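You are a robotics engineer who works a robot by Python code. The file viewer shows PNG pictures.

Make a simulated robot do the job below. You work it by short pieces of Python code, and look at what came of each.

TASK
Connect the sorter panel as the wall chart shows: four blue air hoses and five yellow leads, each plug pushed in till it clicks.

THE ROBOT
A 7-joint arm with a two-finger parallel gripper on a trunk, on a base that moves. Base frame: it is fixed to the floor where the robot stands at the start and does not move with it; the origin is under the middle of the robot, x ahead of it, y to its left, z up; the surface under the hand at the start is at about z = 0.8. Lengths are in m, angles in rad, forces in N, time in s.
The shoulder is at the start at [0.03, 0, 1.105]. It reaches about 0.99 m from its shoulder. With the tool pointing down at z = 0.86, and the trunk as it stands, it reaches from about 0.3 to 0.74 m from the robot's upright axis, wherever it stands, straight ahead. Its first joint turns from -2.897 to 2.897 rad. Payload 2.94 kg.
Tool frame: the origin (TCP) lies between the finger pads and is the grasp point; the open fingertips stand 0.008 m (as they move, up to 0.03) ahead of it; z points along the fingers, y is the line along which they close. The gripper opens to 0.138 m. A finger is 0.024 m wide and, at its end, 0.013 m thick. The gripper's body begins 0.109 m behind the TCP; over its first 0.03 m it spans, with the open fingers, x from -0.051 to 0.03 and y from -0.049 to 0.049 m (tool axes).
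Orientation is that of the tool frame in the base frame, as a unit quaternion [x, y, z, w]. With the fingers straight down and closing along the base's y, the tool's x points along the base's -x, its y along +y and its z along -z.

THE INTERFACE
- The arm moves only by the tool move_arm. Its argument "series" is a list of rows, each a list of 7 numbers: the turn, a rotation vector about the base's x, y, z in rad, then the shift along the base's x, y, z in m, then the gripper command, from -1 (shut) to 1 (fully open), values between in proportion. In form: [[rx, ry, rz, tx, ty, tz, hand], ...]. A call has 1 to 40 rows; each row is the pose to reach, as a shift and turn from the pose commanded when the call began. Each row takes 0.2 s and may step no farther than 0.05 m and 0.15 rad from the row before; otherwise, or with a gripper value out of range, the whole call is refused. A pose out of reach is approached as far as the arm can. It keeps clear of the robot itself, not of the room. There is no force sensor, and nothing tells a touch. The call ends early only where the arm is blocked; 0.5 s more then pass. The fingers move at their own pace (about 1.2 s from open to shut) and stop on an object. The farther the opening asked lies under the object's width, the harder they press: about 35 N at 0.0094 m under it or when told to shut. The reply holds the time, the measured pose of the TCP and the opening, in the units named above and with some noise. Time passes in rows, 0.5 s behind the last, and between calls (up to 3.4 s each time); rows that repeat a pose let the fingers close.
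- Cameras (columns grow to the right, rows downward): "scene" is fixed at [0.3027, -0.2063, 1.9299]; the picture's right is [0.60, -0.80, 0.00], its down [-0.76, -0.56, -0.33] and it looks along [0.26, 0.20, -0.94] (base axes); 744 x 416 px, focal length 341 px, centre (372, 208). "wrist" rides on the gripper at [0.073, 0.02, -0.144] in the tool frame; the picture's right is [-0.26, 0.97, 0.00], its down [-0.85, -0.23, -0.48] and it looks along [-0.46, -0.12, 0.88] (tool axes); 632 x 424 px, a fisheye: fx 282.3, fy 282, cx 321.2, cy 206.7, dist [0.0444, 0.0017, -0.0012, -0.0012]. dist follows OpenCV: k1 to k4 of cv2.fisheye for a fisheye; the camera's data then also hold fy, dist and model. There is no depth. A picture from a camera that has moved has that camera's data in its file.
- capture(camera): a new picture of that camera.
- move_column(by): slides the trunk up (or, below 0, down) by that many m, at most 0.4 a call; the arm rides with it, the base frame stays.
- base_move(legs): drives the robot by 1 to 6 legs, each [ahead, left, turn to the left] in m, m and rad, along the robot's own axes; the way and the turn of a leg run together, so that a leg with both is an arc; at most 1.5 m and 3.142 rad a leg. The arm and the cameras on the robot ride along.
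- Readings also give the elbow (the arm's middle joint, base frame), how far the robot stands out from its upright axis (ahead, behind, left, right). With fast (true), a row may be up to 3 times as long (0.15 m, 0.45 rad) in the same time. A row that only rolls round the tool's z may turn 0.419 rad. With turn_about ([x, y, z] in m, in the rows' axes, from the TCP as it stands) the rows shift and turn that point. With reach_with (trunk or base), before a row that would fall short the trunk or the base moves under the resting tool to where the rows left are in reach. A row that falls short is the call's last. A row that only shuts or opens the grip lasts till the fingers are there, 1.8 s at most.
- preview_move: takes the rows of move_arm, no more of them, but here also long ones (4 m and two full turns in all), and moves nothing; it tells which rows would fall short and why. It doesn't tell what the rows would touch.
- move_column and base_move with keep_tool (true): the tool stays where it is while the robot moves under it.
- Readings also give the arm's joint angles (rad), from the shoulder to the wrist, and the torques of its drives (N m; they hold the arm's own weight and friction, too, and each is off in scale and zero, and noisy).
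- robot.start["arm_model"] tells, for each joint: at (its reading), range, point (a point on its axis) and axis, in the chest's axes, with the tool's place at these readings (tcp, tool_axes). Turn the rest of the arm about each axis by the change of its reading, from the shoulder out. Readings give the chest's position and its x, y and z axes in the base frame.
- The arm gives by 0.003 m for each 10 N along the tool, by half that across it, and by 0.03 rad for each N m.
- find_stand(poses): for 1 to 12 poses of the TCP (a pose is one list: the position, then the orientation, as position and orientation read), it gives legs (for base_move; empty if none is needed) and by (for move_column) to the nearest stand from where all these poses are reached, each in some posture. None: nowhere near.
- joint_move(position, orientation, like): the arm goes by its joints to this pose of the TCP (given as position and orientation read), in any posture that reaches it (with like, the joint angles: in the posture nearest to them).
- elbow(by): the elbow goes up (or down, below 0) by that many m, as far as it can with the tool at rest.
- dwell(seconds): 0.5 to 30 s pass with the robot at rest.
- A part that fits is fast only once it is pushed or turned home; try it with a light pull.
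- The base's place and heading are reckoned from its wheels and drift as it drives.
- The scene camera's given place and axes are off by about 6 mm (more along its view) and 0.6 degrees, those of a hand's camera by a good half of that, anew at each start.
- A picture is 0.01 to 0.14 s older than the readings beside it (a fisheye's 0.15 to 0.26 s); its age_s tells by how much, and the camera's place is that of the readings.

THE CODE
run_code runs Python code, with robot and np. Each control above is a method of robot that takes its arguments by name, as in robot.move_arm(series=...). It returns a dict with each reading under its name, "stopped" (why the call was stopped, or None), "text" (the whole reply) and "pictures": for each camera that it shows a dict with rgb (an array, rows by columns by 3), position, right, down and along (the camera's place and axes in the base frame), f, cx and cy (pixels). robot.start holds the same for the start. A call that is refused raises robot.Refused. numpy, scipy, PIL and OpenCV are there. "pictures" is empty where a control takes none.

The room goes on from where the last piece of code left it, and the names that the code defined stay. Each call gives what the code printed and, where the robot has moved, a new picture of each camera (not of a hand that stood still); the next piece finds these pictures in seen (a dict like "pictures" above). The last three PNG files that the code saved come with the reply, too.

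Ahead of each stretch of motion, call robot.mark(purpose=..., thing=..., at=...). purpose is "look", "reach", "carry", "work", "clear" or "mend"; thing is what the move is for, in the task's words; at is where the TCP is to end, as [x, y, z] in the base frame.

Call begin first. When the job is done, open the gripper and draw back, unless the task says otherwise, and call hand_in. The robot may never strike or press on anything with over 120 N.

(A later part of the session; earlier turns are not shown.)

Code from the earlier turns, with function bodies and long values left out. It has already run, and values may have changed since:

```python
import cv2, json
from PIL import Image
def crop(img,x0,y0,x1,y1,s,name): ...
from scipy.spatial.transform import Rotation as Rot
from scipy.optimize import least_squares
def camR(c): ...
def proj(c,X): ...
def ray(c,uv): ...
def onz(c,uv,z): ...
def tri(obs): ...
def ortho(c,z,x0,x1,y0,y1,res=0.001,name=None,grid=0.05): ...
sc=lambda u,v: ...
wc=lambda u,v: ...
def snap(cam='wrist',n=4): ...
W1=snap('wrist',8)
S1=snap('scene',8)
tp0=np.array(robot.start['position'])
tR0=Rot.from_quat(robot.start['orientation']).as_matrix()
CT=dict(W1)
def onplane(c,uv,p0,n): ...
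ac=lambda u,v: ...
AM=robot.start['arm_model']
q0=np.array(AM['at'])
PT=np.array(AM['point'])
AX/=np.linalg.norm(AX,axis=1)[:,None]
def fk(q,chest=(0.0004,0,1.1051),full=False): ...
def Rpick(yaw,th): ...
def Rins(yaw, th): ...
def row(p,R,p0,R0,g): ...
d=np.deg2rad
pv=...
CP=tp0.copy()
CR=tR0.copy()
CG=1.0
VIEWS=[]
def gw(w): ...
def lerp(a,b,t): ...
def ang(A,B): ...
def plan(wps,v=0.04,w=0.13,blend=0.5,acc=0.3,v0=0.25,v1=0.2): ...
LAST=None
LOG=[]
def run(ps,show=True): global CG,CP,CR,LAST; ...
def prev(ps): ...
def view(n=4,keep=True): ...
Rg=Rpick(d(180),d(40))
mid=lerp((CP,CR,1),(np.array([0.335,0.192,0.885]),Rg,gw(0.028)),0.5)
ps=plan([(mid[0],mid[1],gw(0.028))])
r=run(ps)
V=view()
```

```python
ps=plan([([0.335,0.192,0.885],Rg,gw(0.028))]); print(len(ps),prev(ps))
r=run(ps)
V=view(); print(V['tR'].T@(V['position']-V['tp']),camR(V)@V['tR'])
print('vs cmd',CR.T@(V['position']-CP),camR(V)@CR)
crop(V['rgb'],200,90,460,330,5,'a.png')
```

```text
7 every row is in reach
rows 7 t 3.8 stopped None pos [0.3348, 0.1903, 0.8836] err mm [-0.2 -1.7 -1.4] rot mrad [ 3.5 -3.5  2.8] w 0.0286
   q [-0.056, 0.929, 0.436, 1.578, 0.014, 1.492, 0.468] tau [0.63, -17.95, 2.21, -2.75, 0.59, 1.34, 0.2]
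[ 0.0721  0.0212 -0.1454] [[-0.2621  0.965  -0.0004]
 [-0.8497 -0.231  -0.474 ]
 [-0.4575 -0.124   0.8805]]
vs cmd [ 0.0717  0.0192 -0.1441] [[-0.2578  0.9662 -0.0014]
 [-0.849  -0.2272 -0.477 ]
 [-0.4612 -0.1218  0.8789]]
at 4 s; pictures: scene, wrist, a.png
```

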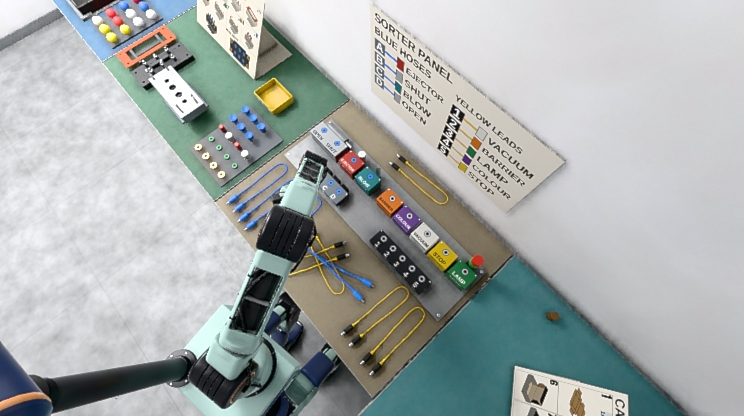

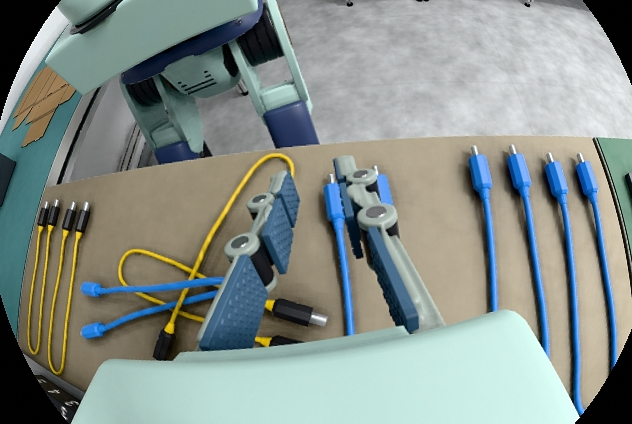

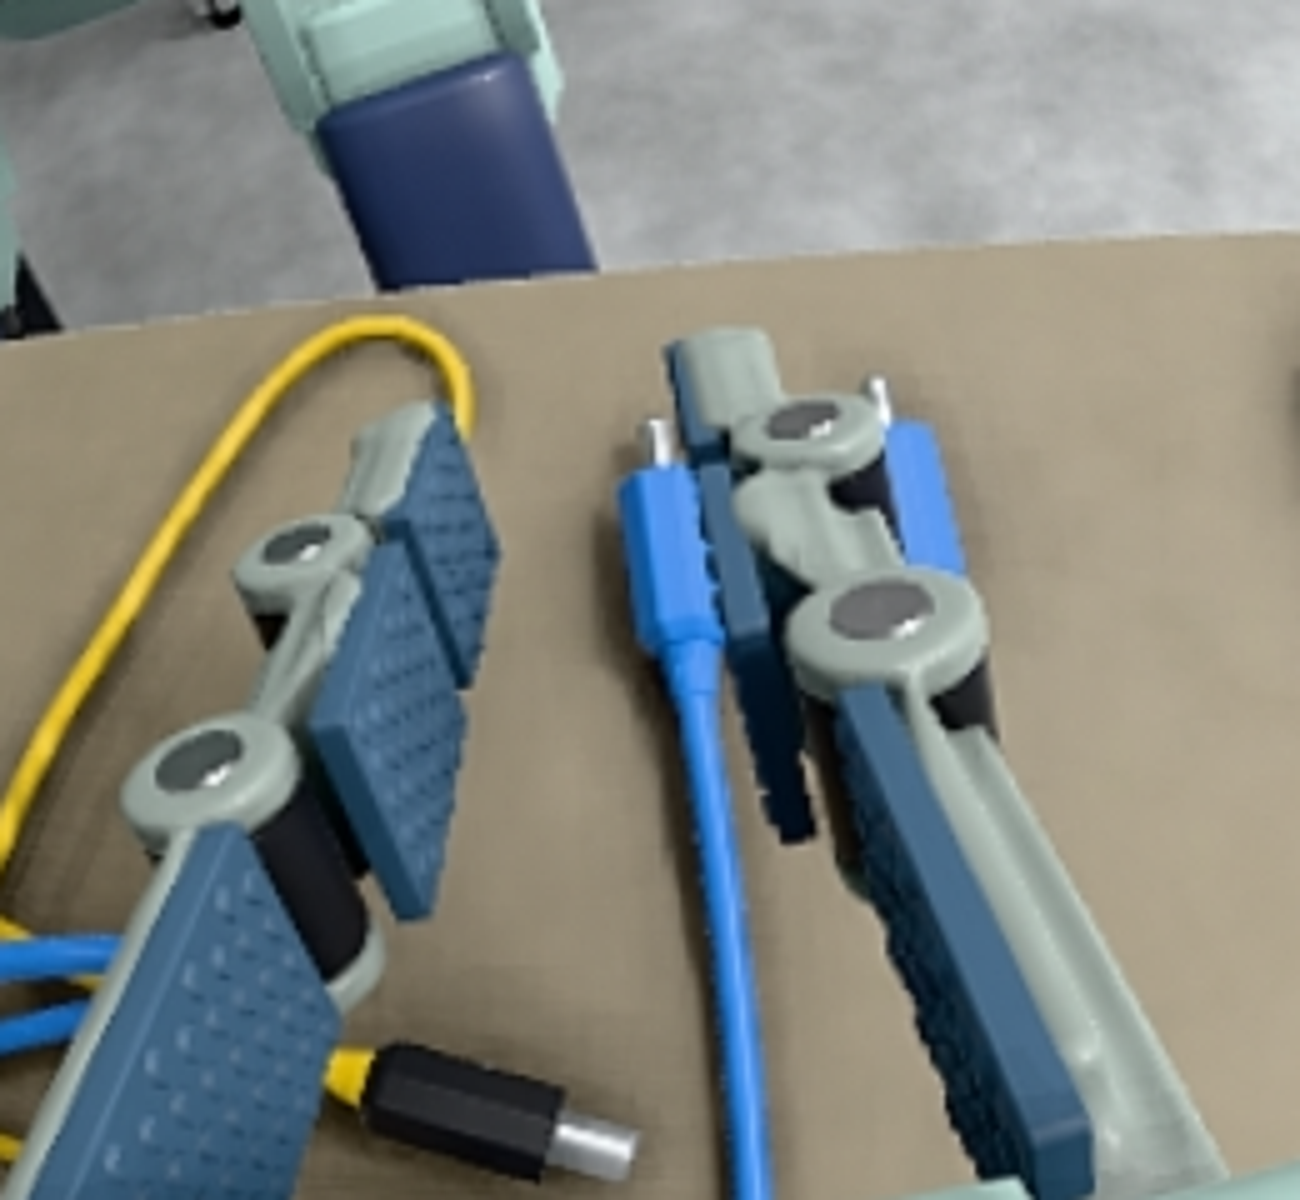

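```python
def zoom(img,cx,cy,h=20,s=10,marks=()):
    x0=int(round(cx))-h; y0=int(round(cy))-h
    pad=cv2.copyMakeBorder(img,100,100,100,100,cv2.BORDER_CONSTANT)
    im=cv2.resize(pad[y0+100:y0+100+2*h,x0+100:x0+100+2*h],None,fx=s,fy=s,interpolation=cv2.INTER_CUBIC)
    for t in range((x0//10+1)*10,x0+2*h,10):
        X=int((t-x0+.5)*s); cv2.line(im,(X,0),(X,8),(255,255,0),1); cv2.putText(im,str(t),(X-12,20),0,0.4,(255,255,0),1)
    for t in range((y0//10+1)*10,y0+2*h,10):
        Y=int((t-y0+.5)*s); cv2.line(im,(0,Y),(8,Y),(255,255,0),1); cv2.putText(im,str(t),(10,Y+4),0,0.4,(255,255,0),1)
    for m in marks:
        m=np.atleast_2d(m); q=((m-[x0,y0]+.5)*s-.5)
        if len(q)==1: cv2.drawMarker(im,tuple(int(round(a)) for a in q[0]),(255,0,0),cv2.MARKER_CROSS,9,1)
        else: cv2.polylines(im,[np.round(q*16).astype(np.int32)],False,(255,0,0),1,cv2.LINE_AA,4)
    return im
def sheet(ims,n,name):
    while len(ims)%n: ims=ims+[np.zeros_like(ims[0])]
    Image.fromarray(np.vstack([np.hstack(ims[i:i+n]) for i in range(0,len(ims),n)])).save(name)
a=VIEWS[0]['rgb'];b=VIEWS[2]['rgb']
sheet([zoom(a,161,240,18),zoom(a,124,293,18),zoom(a,477,165,18),zoom(a,530,206,18),zoom(b,259,199,18),zoom(b,239,242,18),zoom(b,360,174,18),zoom(b,376,211,18)],4,'a.png')
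sheet([zoom(a,200,222,24),zoom(a,437,167,24),zoom(b,285,185,24),zoom(VIEWS[1]['rgb'],345,170,24)],2,'b.png')
```

```text
at 4 s; pictures: a.png, b.png
```

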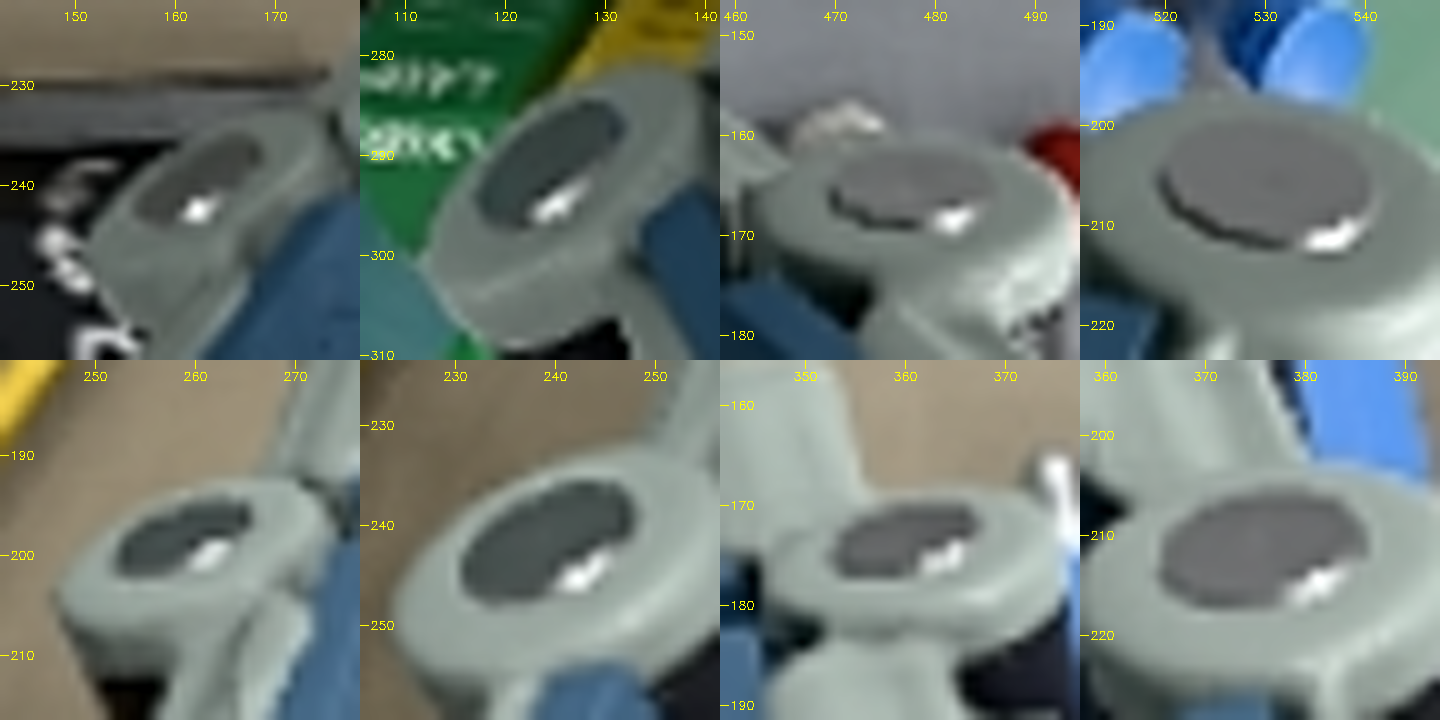

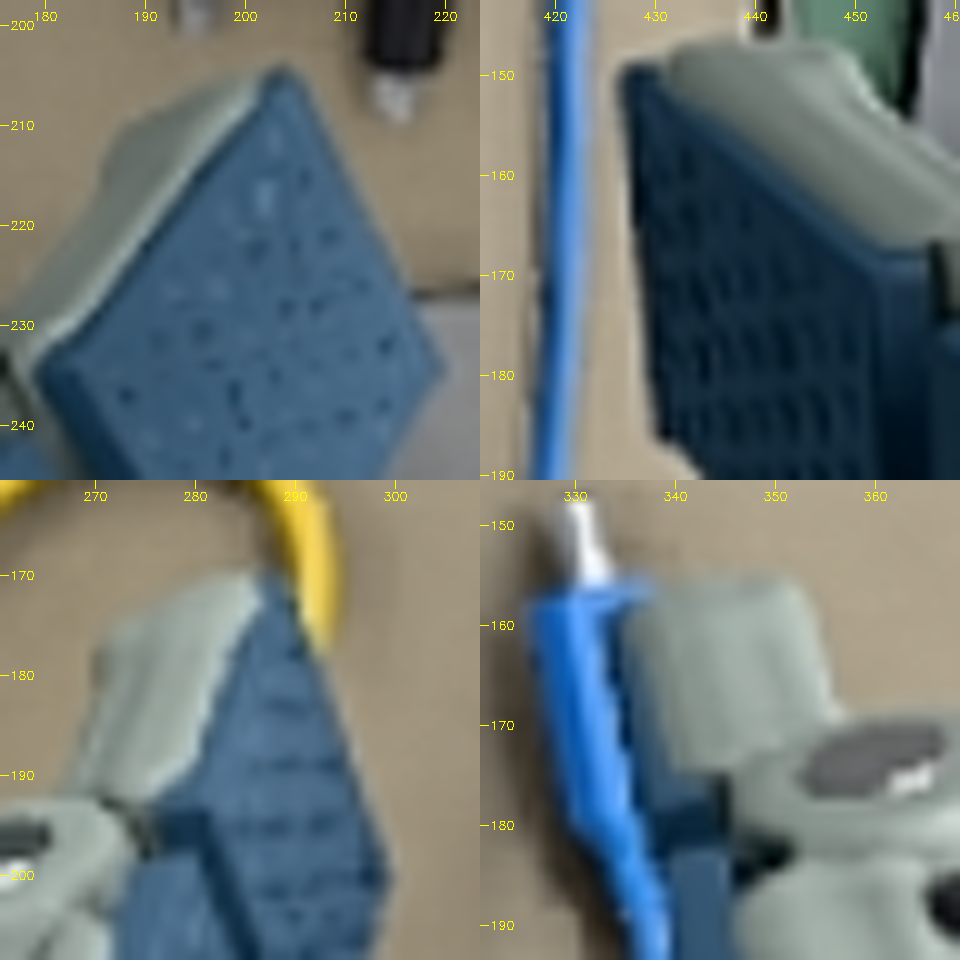

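```python
def patch(c,X,h=0.016,res=0.0004):
    n=int(h/res); g=np.arange(-n,n+1)*res
    G=np.stack([X[0]-g[:,None]+0*g[None,:],X[1]-g[None,:]+0*g[:,None],np.full((2*n+1,2*n+1),X[2])],-1)
    uv=proj(c,G).astype(np.float32)
    return cv2.remap(c['rgb'],uv[...,0],uv[...,1],cv2.INTER_CUBIC)
def match(ca,cb,X,h=0.013,m=0.008,res=0.0004,Xb=None):
    Xb=X if Xb is None else Xb
    A=cv2.GaussianBlur(patch(ca,X,h,res).astype(np.float32),(0,0),1.5);B=cv2.GaussianBlur(patch(cb,Xb,h+m,res).astype(np.float32),(0,0),1.5)
    M=cv2.matchTemplate(B,A,cv2.TM_CCOEFF_NORMED); i,j=np.unravel_index(M.argmax(),M.shape)
    if i in(0,M.shape[0]-1) or j in(0,M.shape[1]-1): return None,0
    di=.5*(M[i-1,j]-M[i+1,j])/(M[i-1,j]-2*M[i,j]+M[i+1,j]); dj=.5*(M[i,j-1]-M[i,j+1])/(M[i,j-1]-2*M[i,j]+M[i,j+1])
    n=(M.shape[0]-1)/2
    return proj(cb,Xb-np.array([(i+di-n)*res,(j+dj-n)*res,0])),M[i,j]
ims=[ortho(VIEWS[i],0.808,0.2,0.6,-0.35,0.65,0.001) for i in range(3)]
sheet(ims,1,'a.png')
```

```text
at 4 s; pictures: a.png
```

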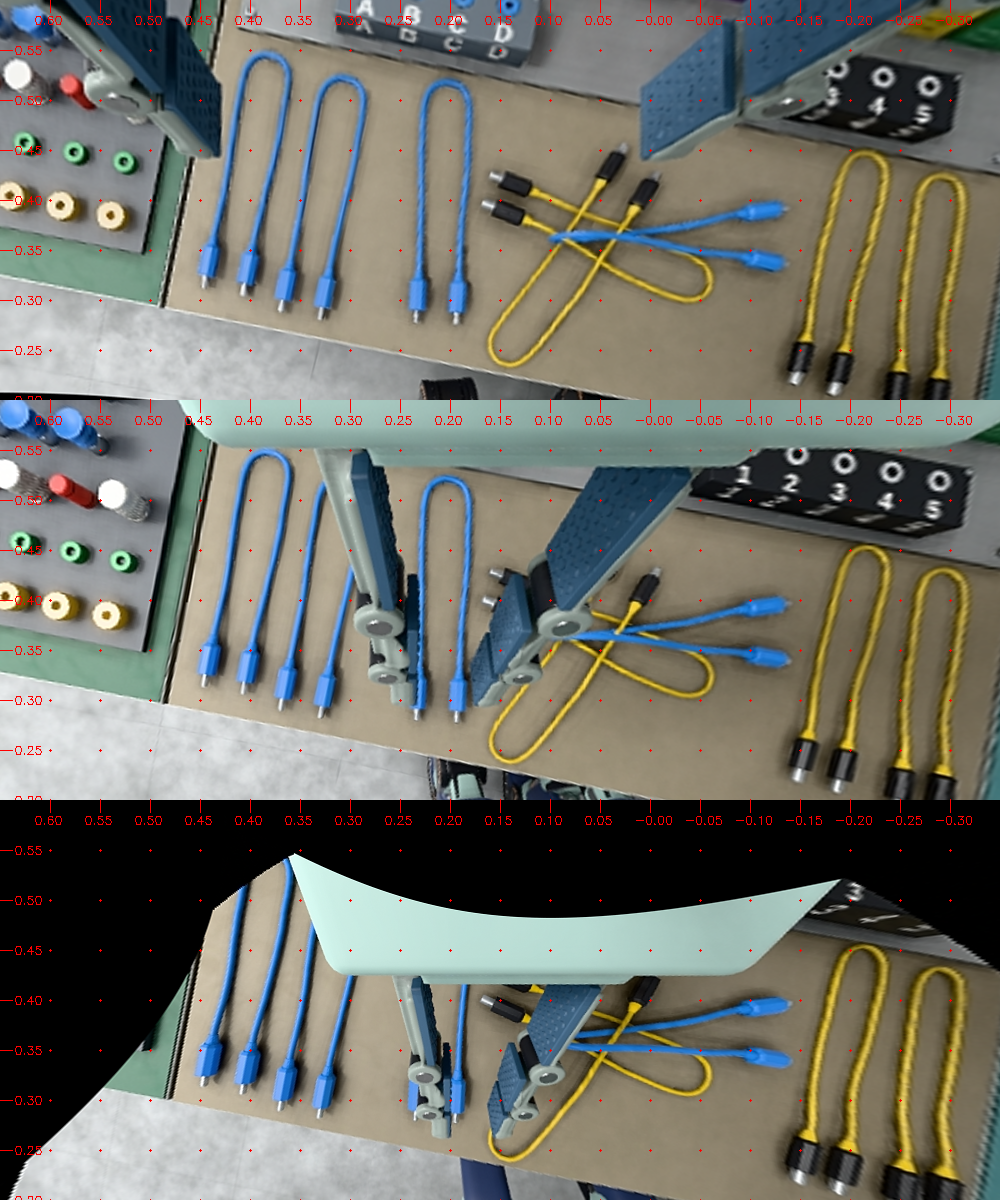

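```python
feats={'b1L':((0.338,0.440),(1,2),0.02),'b1R':((0.331,0.402),(1,2),0.02),'b2L':((0.314,0.362),(1,2),0.02),'b2R':((0.308,0.325),(1,2),0.02),'b3R':((0.303,0.193),(1,),0.015),
'b4a':((0.389,-0.113),(1,2),0.022),'b4b':((0.340,-0.113),(1,2),0.022),'yU1':((0.440,-0.215),(1,2),0.022),'yU2':((0.418,-0.296),(1,2),0.022),
'y1L':((0.243,-0.150),(1,2),0.022),'y1R':((0.232,-0.191),(1,2),0.022),'hU':((0.318,-0.045),(1,2),0.022),'hU2':((0.245,0.138),(1,),0.018),
'b1U':((0.538,0.384),(1,),0.018),'b3U':((0.512,0.203),(1,),0.018),'hp':((0.386,0.146),(2,),0.015),'hq':((0.412,0.0),(1,),0.015),'corner':((0.295,0.485),(1,2),0.015)}
OBS=[]
for k,(xy,vs,h) in feats.items():
    X=np.array([*xy,0.806]); OBS.append((k,0,proj(VIEWS[0],X),0.5))
    for v in vs:
        uv,s=match(VIEWS[0],VIEWS[v],X,h=h,m=0.016)
        print(k,v,uv,round(float(s),2))
        if uv is not None and s>0.7: OBS.append((k,v,uv,0.6))
uv,s=match(VIEWS[0],VIEWS[2],np.array([0.303,0.193,0.806]),h=0.012,m=0.008);print(uv,s)
MR0=np.array([[-0.2615,0.9652,0],[-0.8493,-0.2303,-0.4748],[-0.4584,-0.1241,0.880]]); MR0=Rot.from_matrix(MR0).as_matrix(); MP0=np.array([0.0712,0.0195,-0.144])
def mkcam(c,tp,tR,mp,mR):
    o={k:c[k] for k in('f','fy','cx','cy','dist','model','rgb')}; o['position']=tp+tR@mp; o['right'],o['down'],o['along']=mR@tR.T; o['tp']=tp; o['tR']=tR; return o
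def fres(mp,mR,g):
    c=mkcam(W1,np.zeros(3),np.eye(3),mp,mR)
    a,b,L,z1,z2,xp,xq,dz,hw=g; res=[]
    for w,z,pins in((0.1379,z1,[(162.35,239.45),(124.75,290.95),(477.75,165.35),(530.25,205.85)]),(0.0286,z2,[(258.95,198.35),(239.35,241.65),(360.15,173.65),(375.95,211.35)])):
        X=[[xp,-w/2-a,z],[xq,-w/2-b,z-L],[xp,w/2+a,z],[xq,w/2+b,z-L]]
        res+=list(((proj(c,X)-pins)/0.3).ravel())
    X=[[hw,-.069,z1+dz],[-hw,-.069,z1+dz],[hw,.069,z1+dz],[-hw,.069,z1+dz],[hw,-.0143,z2+dz],[-hw,-.0143,z2+dz]]
    res+=list(((proj(c,X)-[(204.5,204),(220,234.3),(426.3,149.5),(430,186),(288.3,169.7),(299.8,200.5)])/0.7).ravel())
    res+=[(z1+dz-0.008)/0.001,(hw-0.012)/0.0007]
    return res
g0=np.array([0.012,0.014,0.04,-0.03,-0.01,0.014,0.014,0.038,0.012])
def f(x): return fres(MP0+x[:3],Rot.from_rotvec(x[3:6]).as_matrix()@MR0,x[6:])+list(x[:3]/0.004)+list(x[3:6]/0.007)
s=least_squares(f,np.r_[np.zeros(6),g0]); print(s.x,s.cost); print(np.round(s.fun,1)); print(np.sqrt(np.diag(np.linalg.inv(s.jac.T@s.jac))))
```

```text
b1L 1 [490.7489 158.0693] 0.97
b1L 2 [584.4883 175.8976] 0.85
b1R 1 [464.7556 158.5323] 0.97
b1R 2 [555.0749 177.8249] 0.84
b2L 1 [433.8473 151.9886] 0.98
b2L 2 [515.7599 169.5645] 0.9
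b2R 1 [405.2078 153.5341] 0.98
b2R 2 [479.309  171.3932] 0.9
b3R 1 [303.4331 173.6474] 0.98
b4a 1 [139.9596 275.4874] 0.99
b4a 2 [ 91.2162 329.3774] 0.9
b4b 1 [131.2788 246.4837] 0.95
b4b 2 [ 90.5451 287.8621] 0.9
yU1 1 [112.6449 308.153 ] 0.94
yU1 2 [ 56.2252 366.6631] 0.87
yU2 1 [ 85.1905 299.6213] 0.92
yU2 2 [ 32.4809 347.4537] 0.89
y1L 1 [105.0297 194.8374] 0.92
y1L 2 [ 82.3483 220.2164] 0.71
y1R 1 [ 90.1841 194.4739] 0.93
y1R 2 [ 68.2975 218.7877] 0.77
hU 1 [158.4379 225.7042] 0.95
hU 2 [128.5213 265.7322] 0.89
hU2 1 [253.7236 143.4359] 0.94
b1U 1 [475.0552 308.5787] 0.9
b3U 1 [347.7377 323.0222] 0.92
hp 2 [298.1355 308.5716] 0.95
hq 1 [198.1146 280.2819] 0.97
corner 1 [509.2905 122.5856] 0.95
corner 2 [590.9928 139.0314] 0.88
[334.287  200.7498] 0.8745698
[-0.0017  0.0025  0.0023  0.0016 -0.0038  0.0044  0.0136  0.0149  0.0397 -0.0279 -0.0064  0.0124  0.0119  0.0357  0.0118] 3.7366950903618514
[-0.1  0.7 -0.5 -0.4 -0.3  0.1 -0.4  0.1  0.1 -0.2  0.1  0.6  0.2 -0.5  0.1 -0.1  0.3  0.2 -0.3  0.3  0.3 -0.4  0.3 -0.3  1.7 -0.5  0.2  0.3 -0.1 -0.2 -0.4
  0.6  0.6  0.2 -0.5  0.6]
[0.001  0.0004 0.0011 0.0059 0.0031 0.001  0.0002 0.0002 0.0004 0.0011 0.0012 0.0004 0.0006 0.0006 0.0002]
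at 4 s; pictures: none, as the robot has not moved
```

```python
OBS.append(('b3R',2,uv,0.6))
names=sorted(set(o[0] for o in OBS)); 
X0=np.array([tri([(VIEWS[v],u) for k,v,u,_ in OBS if k==n])[0] for n in names])
def ba(sig_p,sig_r):
    def cams(x):
        out=[]
        for i,V in enumerate(VIEWS):
            tR=camR(V).T@MR0; tp=V['position']-tR@MP0
            e=x[15+6*i:21+6*i]
            out.append(mkcam(V,tp+e[:3],Rot.from_rotvec(e[3:]).as_matrix()@tR,MP0+x[:3],Rot.from_rotvec(x[3:6]).as_matrix()@MR0))
        return out
    nv=len(VIEWS)
    def f(x):
        cs=cams(x); X=x[15+6*nv:].reshape(-1,3)
        r=[(proj(cs[v],X[names.index(k)])-u)/s for k,v,u,s in OBS]
        return np.r_[np.ravel(r),fres(MP0+x[:3],Rot.from_rotvec(x[3:6]).as_matrix()@MR0,x[6:15]),x[:3]/.004,x[3:6]/.007,x[15:15+6*nv]/np.tile([sig_p]*3+[sig_r]*3,nv)]
    s=least_squares(f,np.r_[np.zeros(6),g0,np.zeros(6*nv),X0.ravel()],loss='soft_l1',x_scale=1e-3)
    print('cost',s.cost,'mount',s.x[:6],'g',s.x[6:15]); print(s.x[15:15+6*nv].reshape(-1,6)*1e3); print('rms px',np.sqrt(np.mean(s.fun[:2*len(OBS)]**2))*.55)
    X=s.x[15+6*nv:].reshape(-1,3); print({n:np.round(x,4).tolist() for n,x in zip(names,X)})
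    return s,cams(s.x)
s1,_=ba(1e-5,1e-5); s2,cs=ba(0.0006,0.002)
for V in VIEWS[1:]: print(V['cR'].T@(V['position']-V['cp']))
```

```text
cost 15.794123640662704 mount [-0.0017  0.0024  0.0025 -0.     -0.0045  0.0043] g [ 0.0137  0.0149  0.0397 -0.0275 -0.006   0.0124  0.012   0.0358  0.0118]
[[ 0.0005  0.0001  0.      0.     -0.0002  0.0001]
 [-0.0011  0.     -0.0001  0.      0.0002 -0.0002]
 [ 0.0006 -0.0001  0.0001 -0.0001 -0.      0.0001]]
rms px 0.3131452752595389
{'b1L': [0.3384, 0.442, 0.808], 'b1R': [0.332, 0.4047, 0.8072], 'b1U': [0.5426, 0.3899, 0.7991], 'b2L': [0.3154, 0.3647, 0.8085], 'b2R': [0.3095, 0.3278, 0.8095], 'b3R': [0.3053, 0.1974, 0.8082], 'b3U': [0.5178, 0.2071, 0.7988], 'b4a': [0.3929, -0.1054, 0.807], 'b4b': [0.3437, -0.1037, 0.8095], 'corner': [0.2965, 0.4917, 0.7964], 'hU': [0.3224, -0.0428, 0.8005], 'hU2': [0.2475, 0.1385, 0.7954], 'hp': [0.3883, 0.1518, 0.8058], 'hq': [0.4204, -0.0051, 0.7887], 'y1L': [0.248, -0.1425, 0.8069], 'y1R': [0.2375, -0.1824, 0.8077], 'yU1': [0.447, -0.2151, 0.7985], 'yU2': [0.4251, -0.2964, 0.7988]}
cost 6.4673857629560425 mount [-0.0018  0.0024  0.0021  0.0003 -0.0041  0.0046] g [ 0.0136  0.0149  0.0397 -0.028  -0.0065  0.0124  0.0119  0.0359  0.0118]
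[[ 0.1344  0.1537 -0.0153  0.3345 -0.5721  0.9904]
 [-0.5492 -0.0011 -0.1363  0.5435  0.966  -1.3966]
 [ 0.3079 -0.1526  0.1529 -0.4054 -0.1377  0.1936]]
rms px 0.11569845350610743
{'b1L': [0.3386, 0.4423, 0.8076], 'b1R': [0.3322, 0.405, 0.8067], 'b1U': [0.5442, 0.3908, 0.7966], 'b2L': [0.3155, 0.365, 0.808], 'b2R': [0.3097, 0.3279, 0.8089], 'b3R': [0.3054, 0.1971, 0.8073], 'b3U': [0.5177, 0.2071, 0.7991], 'b4a': [0.3935, -0.1057, 0.8074], 'b4b': [0.3442, -0.1039, 0.8098], 'corner': [0.2966, 0.4922, 0.7959], 'hU': [0.3229, -0.0431, 0.8007], 'hU2': [0.2483, 0.1405, 0.8017], 'hp': [0.389, 0.1515, 0.8055], 'hq': [0.4171, 0.0028, 0.801], 'y1L': [0.2486, -0.1426, 0.8074], 'y1R': [0.2381, -0.1824, 0.8082], 'yU1': [0.4476, -0.215, 0.7993], 'yU2': [0.4257, -0.2961, 0.7996]}
[ 0.0703  0.0187 -0.1441]
[ 0.0717  0.0192 -0.1441]
at 4 s; pictures: none, as the robot has not moved
```

```python
MP=MP0+s2.x[:3]; MR=Rot.from_rotvec(s2.x[3:6]).as_matrix()@MR0
def cal(V):
    tR=camR(V).T@MR0; tp=V['position']-tR@MP0
    return mkcam(V,tp,tR,MP,MR)
def plugl(F,a,dim,roll=0,up=(0,0,1)):
    # F: centre of the body's front face; a: axis toward the tip
    lt,rt,lb,rb=dim; a=np.asarray(a,float); a=a/np.linalg.norm(a); e1=np.cross(up,a); e1/=np.linalg.norm(e1); e2=np.cross(a,e1)
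    def ring(s,r,n,ph=0): t=np.linspace(0,2*np.pi,n+1)+ph; return F+a*s+r*(np.cos(t)[:,None]*e1+np.sin(t)[:,None]*e2)
    return [ring(lt,rt,16),ring(0,rt,16)],[ring(0,rb,6,roll),ring(-lb,rb,6,roll)]
def hull(uv):
    h=cv2.convexHull(uv.astype(np.float32))[:,0]; return np.vstack([h,h[:1]])
def plugm(c,F,a,dim,roll=0,up=(0,0,1)):
    t,b=plugl(F,a,dim,roll,up); return [hull(proj(c,np.vstack(t))),hull(proj(c,np.vstack(b)))]
DB=[0.013,0.003,0.028,0.0087]; DY=[0.013,0.005,0.028,0.0087]
ims=[]
for c in cs:
    for F,yaw in (([0.2915,0.197,0.8035],180),([0.296,0.3295,0.8035],173),([0.3915,0.1605,0.8035],66)):
        F=np.array(F); a=np.array([np.cos(d(yaw)),np.sin(d(yaw)),0]); u=proj(c,F-0.008*a)
        ims.append(zoom(c['rgb'],*u,h=32,s=7,marks=plugm(c,F,a,DB if yaw>100 else DY)))
sheet(ims,3,'a.png')
```

```text
at 4 s; pictures: a.png
```

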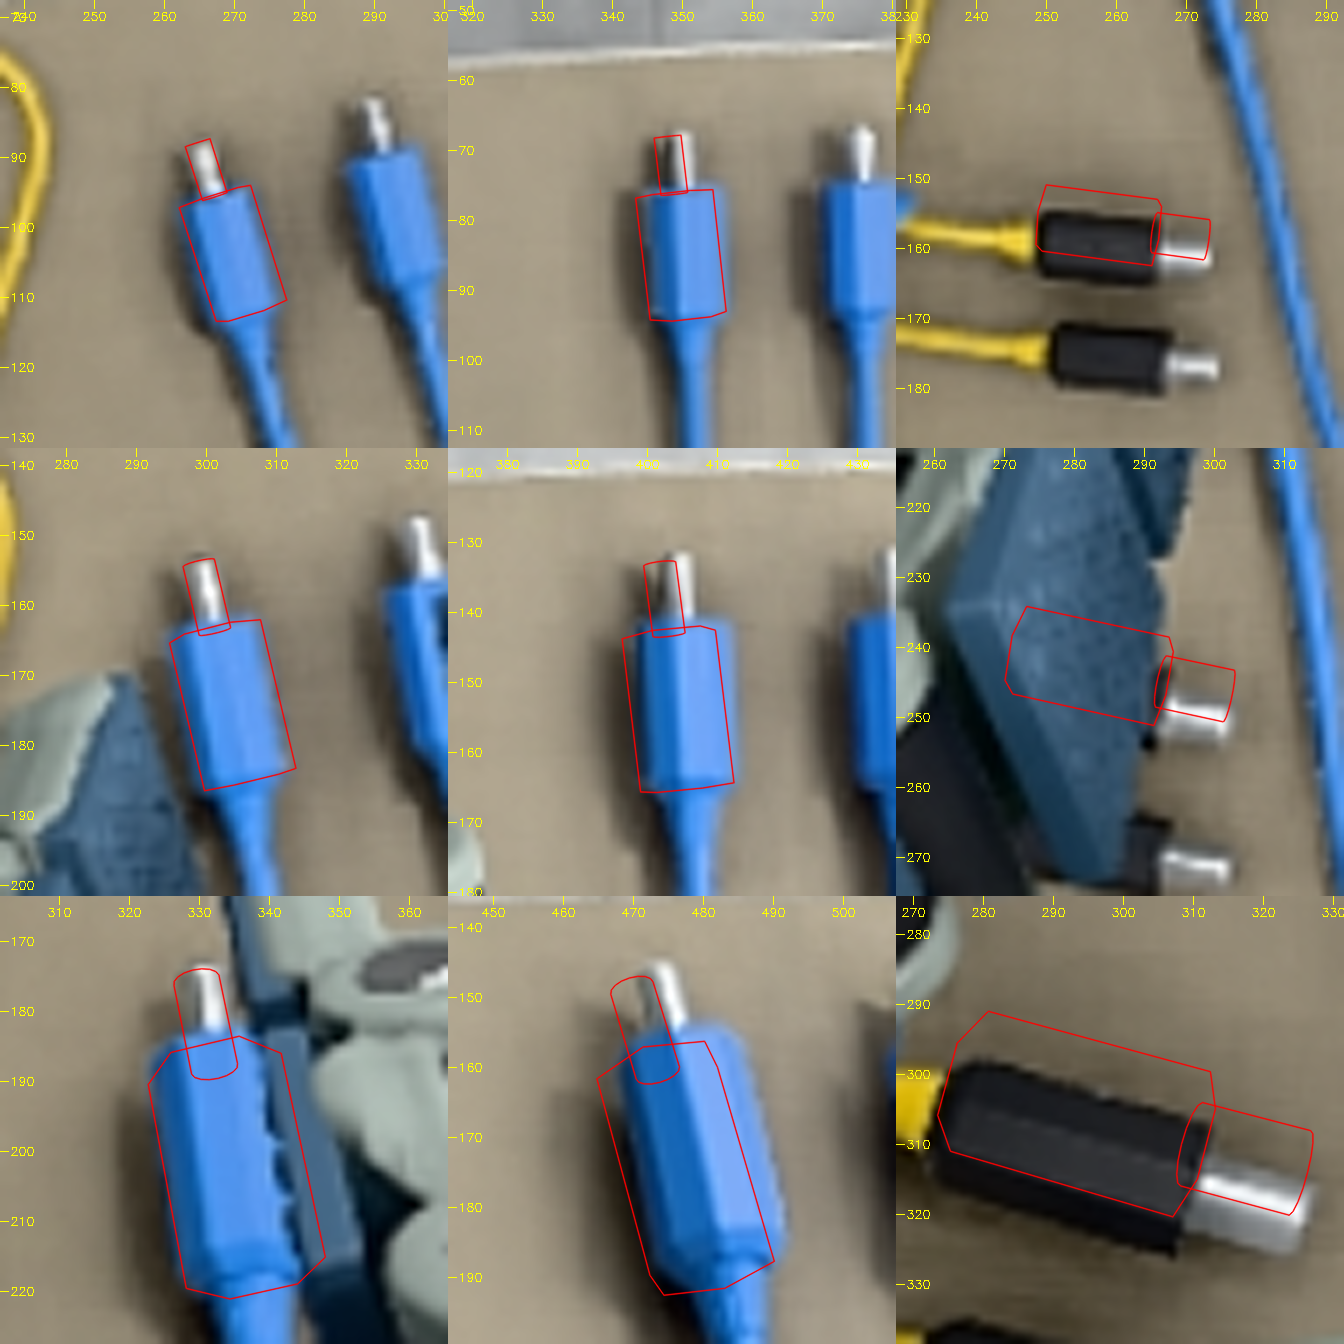

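```python
from scipy.ndimage import map_coordinates, gaussian_filter
def chan(c,kind):
    im=c['rgb'].astype(float); R,G,B=im[...,0],im[...,1],im[...,2]
    if kind=='b': return np.clip((B-R-10)/110,-0.1,1)
    return np.clip((95-np.maximum(np.maximum(R,G),B))/50,-0.1,1)
def edge_obs(c,P3,ch,rng=3.0,step=1.5,thr=0.12):
    # P3: vertices of a convex solid; returns (i,j,t,target,normal)
    uv=proj(c,P3); idx=cv2.convexHull(uv.astype(np.float32),returnPoints=False)[:,0]; cen=uv.mean(0); out=[]
    for i,j in zip(idx,np.roll(idx,-1)):
        L=np.linalg.norm(uv[j]-uv[i]); 
        if L<0.5: continue
        e=(uv[j]-uv[i])/L; n=np.array([e[1],-e[0]]); n=n if n@(uv[i]-cen)>0 else -n
        m=max(1,int(L/step))
        for t in (np.arange(m)+.5)/m:
            p=uv[i]+(uv[j]-uv[i])*t; s=np.arange(-rng-1,rng+1.01,0.25); q=p+s[:,None]*n
            pr=map_coordinates(ch,[q[:,1],q[:,0]],order=1,mode='nearest'); g=gaussian_filter(-np.gradient(pr,0.25),2)
            k=4+np.argmax(g[4:-4])
            if g[k]<thr or k in(4,len(s)-5): continue
            w=np.clip(g[k-4:k+5]-0.5*g[k],0,None); s0=(w*s[k-4:k+5]).sum()/w.sum()
            out.append((i,j,t,p+s0*n,n))
    return out
def eres(c,P3,ob):
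    uv=proj(c,P3); return np.array([(uv[i]+(uv[j]-uv[i])*t-p)@n for i,j,t,p,n in ob])
def avec(yaw,pit): return np.array([np.cos(yaw)*np.cos(pit),np.sin(yaw)*np.cos(pit),np.sin(pit)])
def fitplug(cams,F,yaw,kind,dim,sig=(0.01,0.01,0.005,0.3,0.05,0.3,0.002,0.001),pit=0,roll=0,rngs=(5,3,2,1.5),verbose=True):
    x0=np.r_[F,yaw,pit,roll,dim[2],dim[3]]; x=x0.copy(); chs=[chan(c,kind) for c in cams]
    body=lambda x:np.vstack([r[:6] for r in plugl(x[:3],avec(x[3],x[4]),[dim[0],dim[1],x[6],x[7]],x[5])[1]])
    for rng in rngs:
        obs=[edge_obs(c,body(x),ch,rng) for c,ch in zip(cams,chs)]
        s=least_squares(lambda x:np.r_[np.concatenate([eres(c,body(x),o) for c,o in zip(cams,obs)])/0.4,(x-x0)/sig],x,loss='cauchy',x_scale=[1e-3]*3+[.05]*3+[1e-3]*2); x=s.x
    if verbose: print('F',x[:3],'yaw,pit,roll',np.rad2deg(x[3:6]).round(1),'lb,rb',x[6:],'n',[len(o) for o in obs],'med',np.median(abs(s.fun))*.4)
    return x
ims=[]
for F,yaw,kind in (([0.2915,0.197,0.806],180,'b'),([0.296,0.3285,0.807],173,'b'),([0.302,0.3635,0.807],173,'b'),([0.395,0.1605,0.8035],66,'y')):
    dim=DB if kind=='b' else DY
    cc=cs if kind=='b' else [cs[0],cs[2]]
    x=fitplug(cc,F,d(yaw),kind,dim)
    for c in cs:
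        a=avec(x[3],x[4]); ims.append(zoom(c['rgb'],*proj(c,x[:3]-0.008*a),h=32,s=5,marks=plugm(c,x[:3],a,[dim[0],dim[1],x[6],x[7]],x[5])))
sheet(ims,3,'a.png')
```

```text
F [0.2909 0.1975 0.8061] yaw,pit,roll [177.7  -2.9  67.3] lb,rb [0.03   0.0081] n [33, 39, 39] med 0.2046221427910819
F [0.2955 0.332  0.8069] yaw,pit,roll [168.5  -1.  -16.1] lb,rb [0.0297 0.0083] n [33, 40, 59] med 0.12460307434149615
F [0.3027 0.371  0.8059] yaw,pit,roll [168.7  -1.8   4.7] lb,rb [0.029  0.0091] n [33, 40, 56] med 0.1199787815671505
F [0.3969 0.1595 0.8038] yaw,pit,roll [ 65.3  -8.6 -15.7] lb,rb [0.0297 0.0086] n [32, 61] med 0.1666431109213447
at 4 s; pictures: a.png
```

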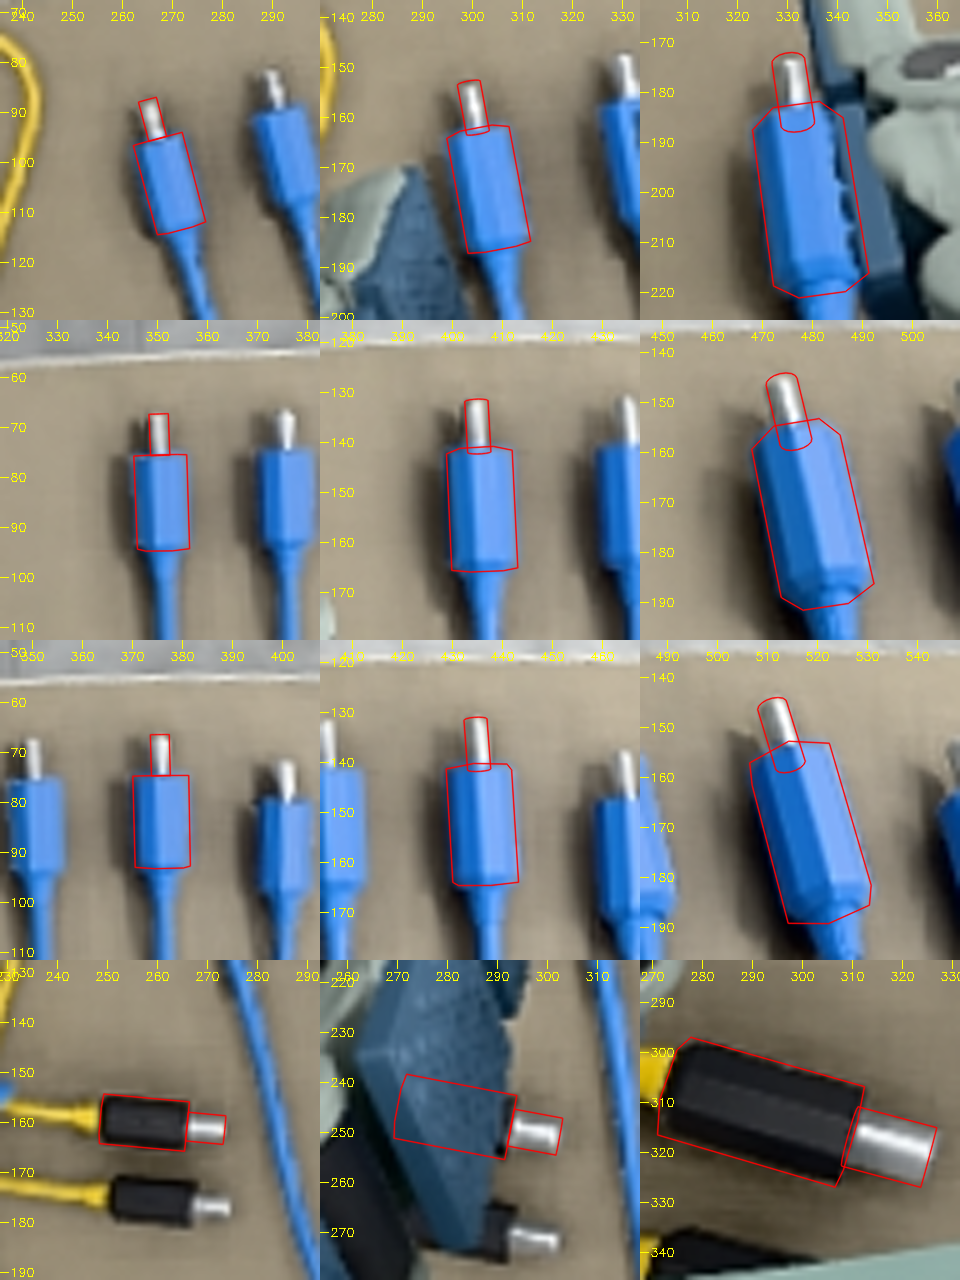

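```python
ZT=0.030; ZTAB=0.798; ZPL=0.806
def grasp_pose(F,yaw,th,s1=-0.020,clr=0.0015,ztab=None):
    R=Rpick(yaw,th); C1=np.array([F[0],F[1],(ZTAB if ztab is None else ztab)+clr])+s1*avec(yaw,0)
    return C1-ZT*R[:,2]+0.012*R[:,0],R
pg,Rg=grasp_pose([0.2909,0.1975],d(178),d(40)); print(pg)
robot.mark(purpose='reach',thing='blue air hose plug',at=pg.tolist())
ps=plan([(pg+[0,0,0.025],Rg,CG),(pg,Rg,CG)],v=0.025); ps+=[(pg,Rg,CG),(pg,Rg,-1.0)]
r=run(ps)
V=view(); c=cal(V); print(c['tp']-CP)
x=fitplug([c],[0.2909,0.1975,0.806],d(178),'b',[0.012,0.003,0.030,0.0087],sig=(0.003,0.003,0.001,0.1,0.05,0.5,0.0005,0.0005))
a=avec(x[3],x[4]); u=proj(c,x[:3]-0.008*a)
sheet([zoom(c['rgb'],*u,h=45,s=8),zoom(c['rgb'],*u,h=45,s=8,marks=plugm(c,x[:3],a,[0.012,0.003,x[6],x[7]],x[5]))],2,'a.png')
```

```text
[0.3261 0.1963 0.828 ]
rows 8 t 6.1 stopped None pos [0.3276, 0.1958, 0.8287] err mm [ 1.5 -0.5  0.7] rot mrad [0.1 2.8 1.8] w 0.0158
   q [-0.056, 1.038, 0.428, 1.576, -0.005, 1.386, 0.48] tau [0.66, -17.68, 2.73, -2.41, 0.71, 1.34, 0.17]
[ 0.     -0.0007 -0.0002]
F [0.2902 0.1972 0.8062] yaw,pit,roll [177.6  -0.1  10.7] lb,rb [0.0303 0.0084] n [53] med 0.1500512274326005
at 6 s; pictures: scene, wrist, a.png
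```

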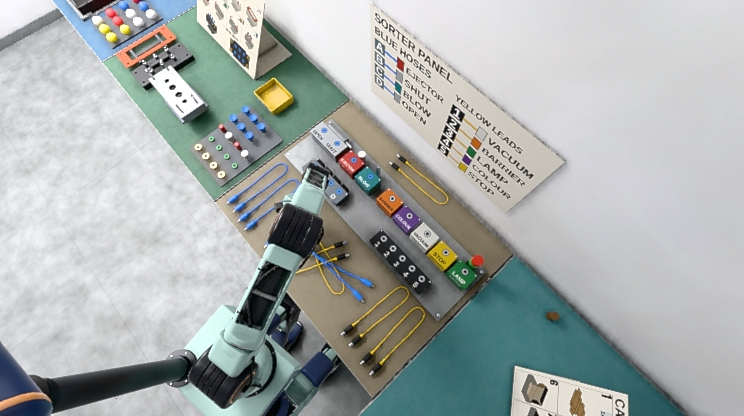

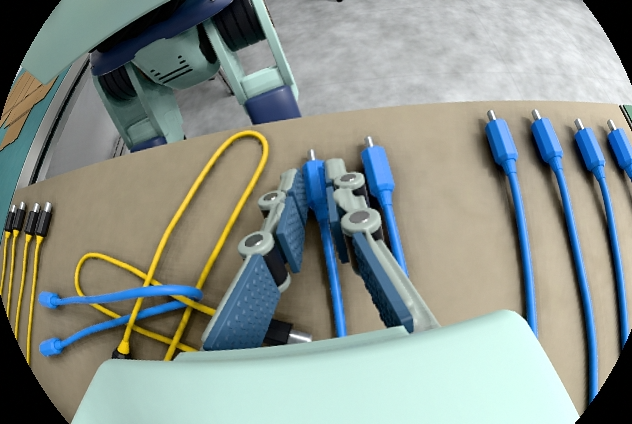

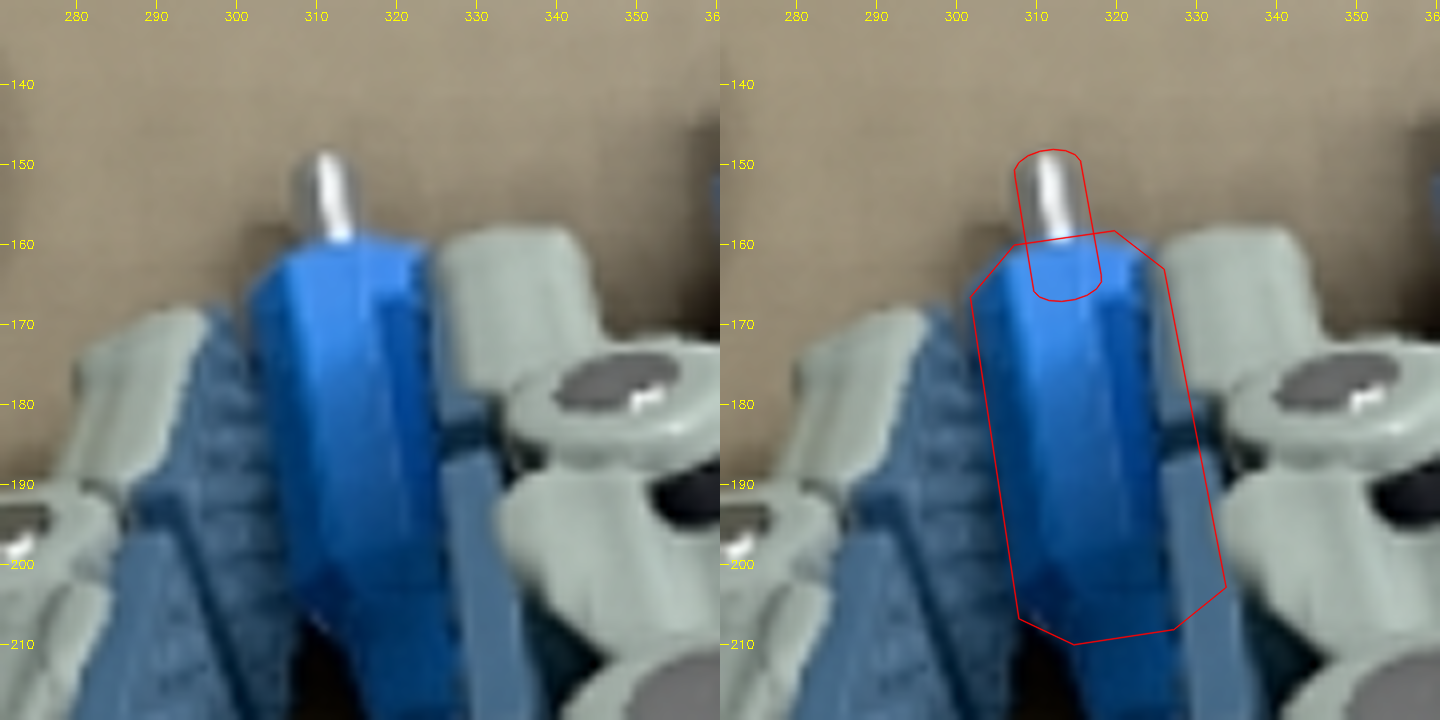

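```python
def plugl(F,a,dim,roll=0,up=(0,0,1)):
    lt,rt,lb,rb=dim; a=np.asarray(a,float); a=a/np.linalg.norm(a); e1=np.cross(up,a); e1/=np.linalg.norm(e1); e2=np.cross(a,e1)
    def ring(s,r,n,ph=0): t=np.linspace(0,2*np.pi,n+1)[:-1]+ph; return F+a*s+r*(np.cos(t)[:,None]*e1+np.sin(t)[:,None]*e2)
    return [ring(lt,rt,16),ring(0,rt,16)],[ring(0,rb,8,roll+np.pi/8),ring(-lb,rb,8,roll+np.pi/8)]
def fitplug(cams,F,yaw,kind,sig=(0.01,0.01,0.001,0.3,0.05,0.3,0.0003,0.0002),pit=0,roll=0,rngs=(5,3,2,1.5),verbose=True):
    dim=DB if kind=='b' else DY
    x0=np.r_[F,yaw,pit,roll,dim[2],dim[3]]; x=x0.copy(); chs=[chan(c,kind) for c in cams]
    body=lambda x:np.vstack(plugl(x[:3],avec(x[3],x[4]),[dim[0],dim[1],x[6],x[7]],x[5])[1])
    for rng in rngs:
        obs=[edge_obs(c,body(x),ch,rng) for c,ch in zip(cams,chs)]
        s=least_squares(lambda x:np.r_[np.concatenate([eres(c,body(x),o) for c,o in zip(cams,obs)])/0.4,(x-x0)/sig],x,loss='cauchy',x_scale=[1e-3]*3+[.05]*3+[1e-3]*2); x=s.x
    if verbose: print('F',x[:3],'yaw,pit,roll',np.rad2deg(x[3:6]).round(1),'lb,rb',x[6:],'n',[len(o) for o in obs],'med %.2f'%(np.median(abs(s.fun))*.4))
    return x
DB=[0.012,0.003,0.030,0.00866]; DY=[0.012,0.0048,0.030,0.00866]
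c3=cal(VIEWS[3])
for F,yaw in (([0.2955,0.332,0.806],168.5),([0.3027,0.371,0.806],168.7)):
    fitplug(cs+[c3],F,d(yaw),'b',sig=(0.01,0.01,0.005,0.3,0.05,0.3,0.002,0.001))
x=fitplug(cs+[c3],[0.2909,0.1975,0.806],d(178),'b',sig=(0.01,0.01,0.005,0.3,0.05,0.3,0.0005,0.0003))
x=fitplug([c3],[0.2902,0.1972,0.806],d(178),'b',sig=(0.003,0.003,0.0005,0.1,0.02,0.1,0.0003,0.0002))
HF=c3['tR'].T@(x[:3]-c3['tp']); HA=c3['tR'].T@avec(x[3],x[4]); print('in hand',HF,HA,np.rad2deg(np.arctan2(HA[0],HA[2])))
def symc(c,X,r=0.0125,res=0.0004,m=0.005):
    # centre of radial symmetry near X on the level X[2]
    X=np.array(X,float)
    for mm in (m,0.0012):
        A=patch(c,X,r+mm+res,res).astype(np.float32); n=A.shape[0]//2; k=int(r/res); M=int(mm/res)
        yy,xx=np.mgrid[-k:k+1,-k:k+1]; rr=np.hypot(xx,yy); mk=rr<=k; bi=np.round(rr[mk]).astype(int); cnt=np.bincount(bi)
        E=np.zeros((2*M+1,2*M+1))
        for i in range(-M,M+1):
            for j in range(-M,M+1):
                B=A[n+i-k:n+i+k+1,n+j-k:n+j+k+1][mk]; B=B-B.mean(0)
                E[i+M,j+M]=sum((np.bincount(bi,B[:,t])**2/cnt).sum() for t in range(3))/(B**2).sum()
        i,j=np.unravel_index(E[1:-1,1:-1].argmax(),(2*M-1,2*M-1)); i+=1;j+=1
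        di=.5*(E[i-1,j]-E[i+1,j])/(E[i-1,j]-2*E[i,j]+E[i+1,j]); dj=.5*(E[i,j-1]-E[i,j+1])/(E[i,j-1]-2*E[i,j]+E[i,j+1])
        X=X-np.array([(i+np.clip(di,-1,1)-M)*res,(j+np.clip(dj,-1,1)-M)*res,0])
    return X,E[i,j]
SK={'A':(459,264),'B':(491,297),'C':(523,331),'D':(556,366),'OPEN':(497,121),'SHUT':(548,174),'EJECTOR':(615,240),'BLOW':(680,305),'BARRIER':(768,394),'COLOUR':(838,463),'VACUUM':(909,535),'STOP':(984,610),'LAMP':(1060,687),'1':(734,554),'2':(771,593),'3':(809,633),'4':(847,673),'5':(886,715)}
WK={'A':(997,630),'B':(929,634),'C':(860,638),'D':(792,642),'OPEN':(1105,766),'SHUT':(1004,775),'EJECTOR':(876,784),'BLOW':(755,788),'BARRIER':(606,789),'COLOUR':(507,787),'5':(284,653),'4':(326,654)}
SOBS=[]
for k in SK:
    z=0.83 if len(k)==1 else 0.853
    X,e=symc(S1,onz(S1,sc(*SK[k]),z)); SOBS.append((k,'S',proj(S1,X),0.25))
    if k in WK: X2,e2=symc(cs[0],onz(cs[0],wc(*WK[k]),z)); SOBS.append((k,0,proj(cs[0],X2),0.25)); print(k,X,round(e,2),X2,round(e2,2))
for k,p in zip('12345',[(0.547,-0.092),(0.545,-0.145),(0.537,-0.193),(0.529,-0.241),(0.52,-0.288)]):
    if k=='1': continue
    X,e=symc(cs[1],onz(cs[1],proj(VIEWS[1],[*p,0.808]),0.83)); print(k,X,e); SOBS.append((k,1,proj(cs[1],X),0.35))
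for k in ('b3R','b2R','b2L','b4a','b4b','yU1','yU2','y1L','y1R','hU','b3U','hp'):
    X=s2.x[15+18:].reshape(-1,3)[names.index(k)]
    uv,e=match(cs[0],S1,X,h=0.02,m=0.016); print(k,uv,e)
    if uv is not None and e>0.75: SOBS.append((k,'S',uv,0.4))
```

```text
F [0.2958 0.3322 0.8063] yaw,pit,roll [167.   -4.4   0.1] lb,rb [0.0292 0.0084] n [31, 40, 56, 73] med 0.15
F [0.3032 0.371  0.8066] yaw,pit,roll [166.9  -3.8   1.7] lb,rb [0.0291 0.0085] n [33, 42, 58, 70] med 0.13
F [0.2908 0.1972 0.8063] yaw,pit,roll [177.1  -0.3   2.2] lb,rb [0.0302 0.0085] n [30, 39, 47, 47] med 0.17
F [0.2913 0.1967 0.806 ] yaw,pit,roll [179.8  -8.6  -2.1] lb,rb [0.0301 0.0083] n [56] med 0.20
in hand [ 0.0057 -0.      0.0408] [ 0.5191 -0.0308  0.8542] 31.287229840069806
A [0.6142 0.282  0.83  ] 0.85 [0.6059 0.2847 0.83  ] 0.91
B [0.6056 0.2383 0.83  ] 0.89 [0.5975 0.2411 0.83  ] 0.91
C [0.5974 0.1949 0.83  ] 0.89 [0.5893 0.1978 0.83  ] 0.91
D [0.5889 0.1516 0.83  ] 0.94 [0.5811 0.1544 0.83  ] 0.89
OPEN [0.7383 0.3362 0.853 ] 0.93 [0.7295 0.3384 0.853 ] 0.72
SHUT [0.724  0.2652 0.853 ] 0.82 [0.7166 0.2668 0.853 ] 0.78
EJECTOR [0.7074 0.1768 0.853 ] 0.96 [0.6998 0.1789 0.853 ] 0.94
BLOW [0.6914 0.0925 0.853 ] 0.95 [0.6843 0.0946 0.853 ] 0.92
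BARRIER [ 0.6704 -0.0165  0.853 ] 0.95 [ 0.6639 -0.0146  0.853 ] 0.91
COLOUR [ 0.6543 -0.0979  0.853 ] 0.95 [ 0.6488 -0.0962  0.853 ] 0.95
4 [ 0.5201 -0.2031  0.83  ] 0.95 [ 0.515  -0.1998  0.83  ] 0.95
5 [ 0.5115 -0.2466  0.83  ] 0.95 [ 0.5069 -0.2435  0.83  ] 0.94
2 [ 0.532 -0.113  0.83 ] 0.7950015771442539
3 [ 0.5236 -0.1566  0.83  ] 0.945460178701689
4 [ 0.5155 -0.2002  0.83  ] 0.9405584404110267
5 [ 0.5073 -0.2439  0.83  ] 0.9313831784739325
b3R [278.2097 247.9865] 0.8035044
b2R [250.6123 224.5714] 0.855458
b2L [243.5919 217.3794] 0.8526551
b4a [365.3028 281.634 ] 0.9503139
b4b [355.8865 293.8852] 0.9107785
yU1 [403.0524 289.2727] 0.8631063
yU2 [419.9419 310.8516] 0.82037276
y1L [347.1875 328.0791] 0.55753577
y1R [355.4369 339.3697] 0.68133205
hU [337.3228 288.0684] 0.8475271
b3U [316.5021 199.6177] 0.7917776
hp [304.4252 235.9582] 0.8168537
at 6 s; pictures: none, as the robot has not moved
```

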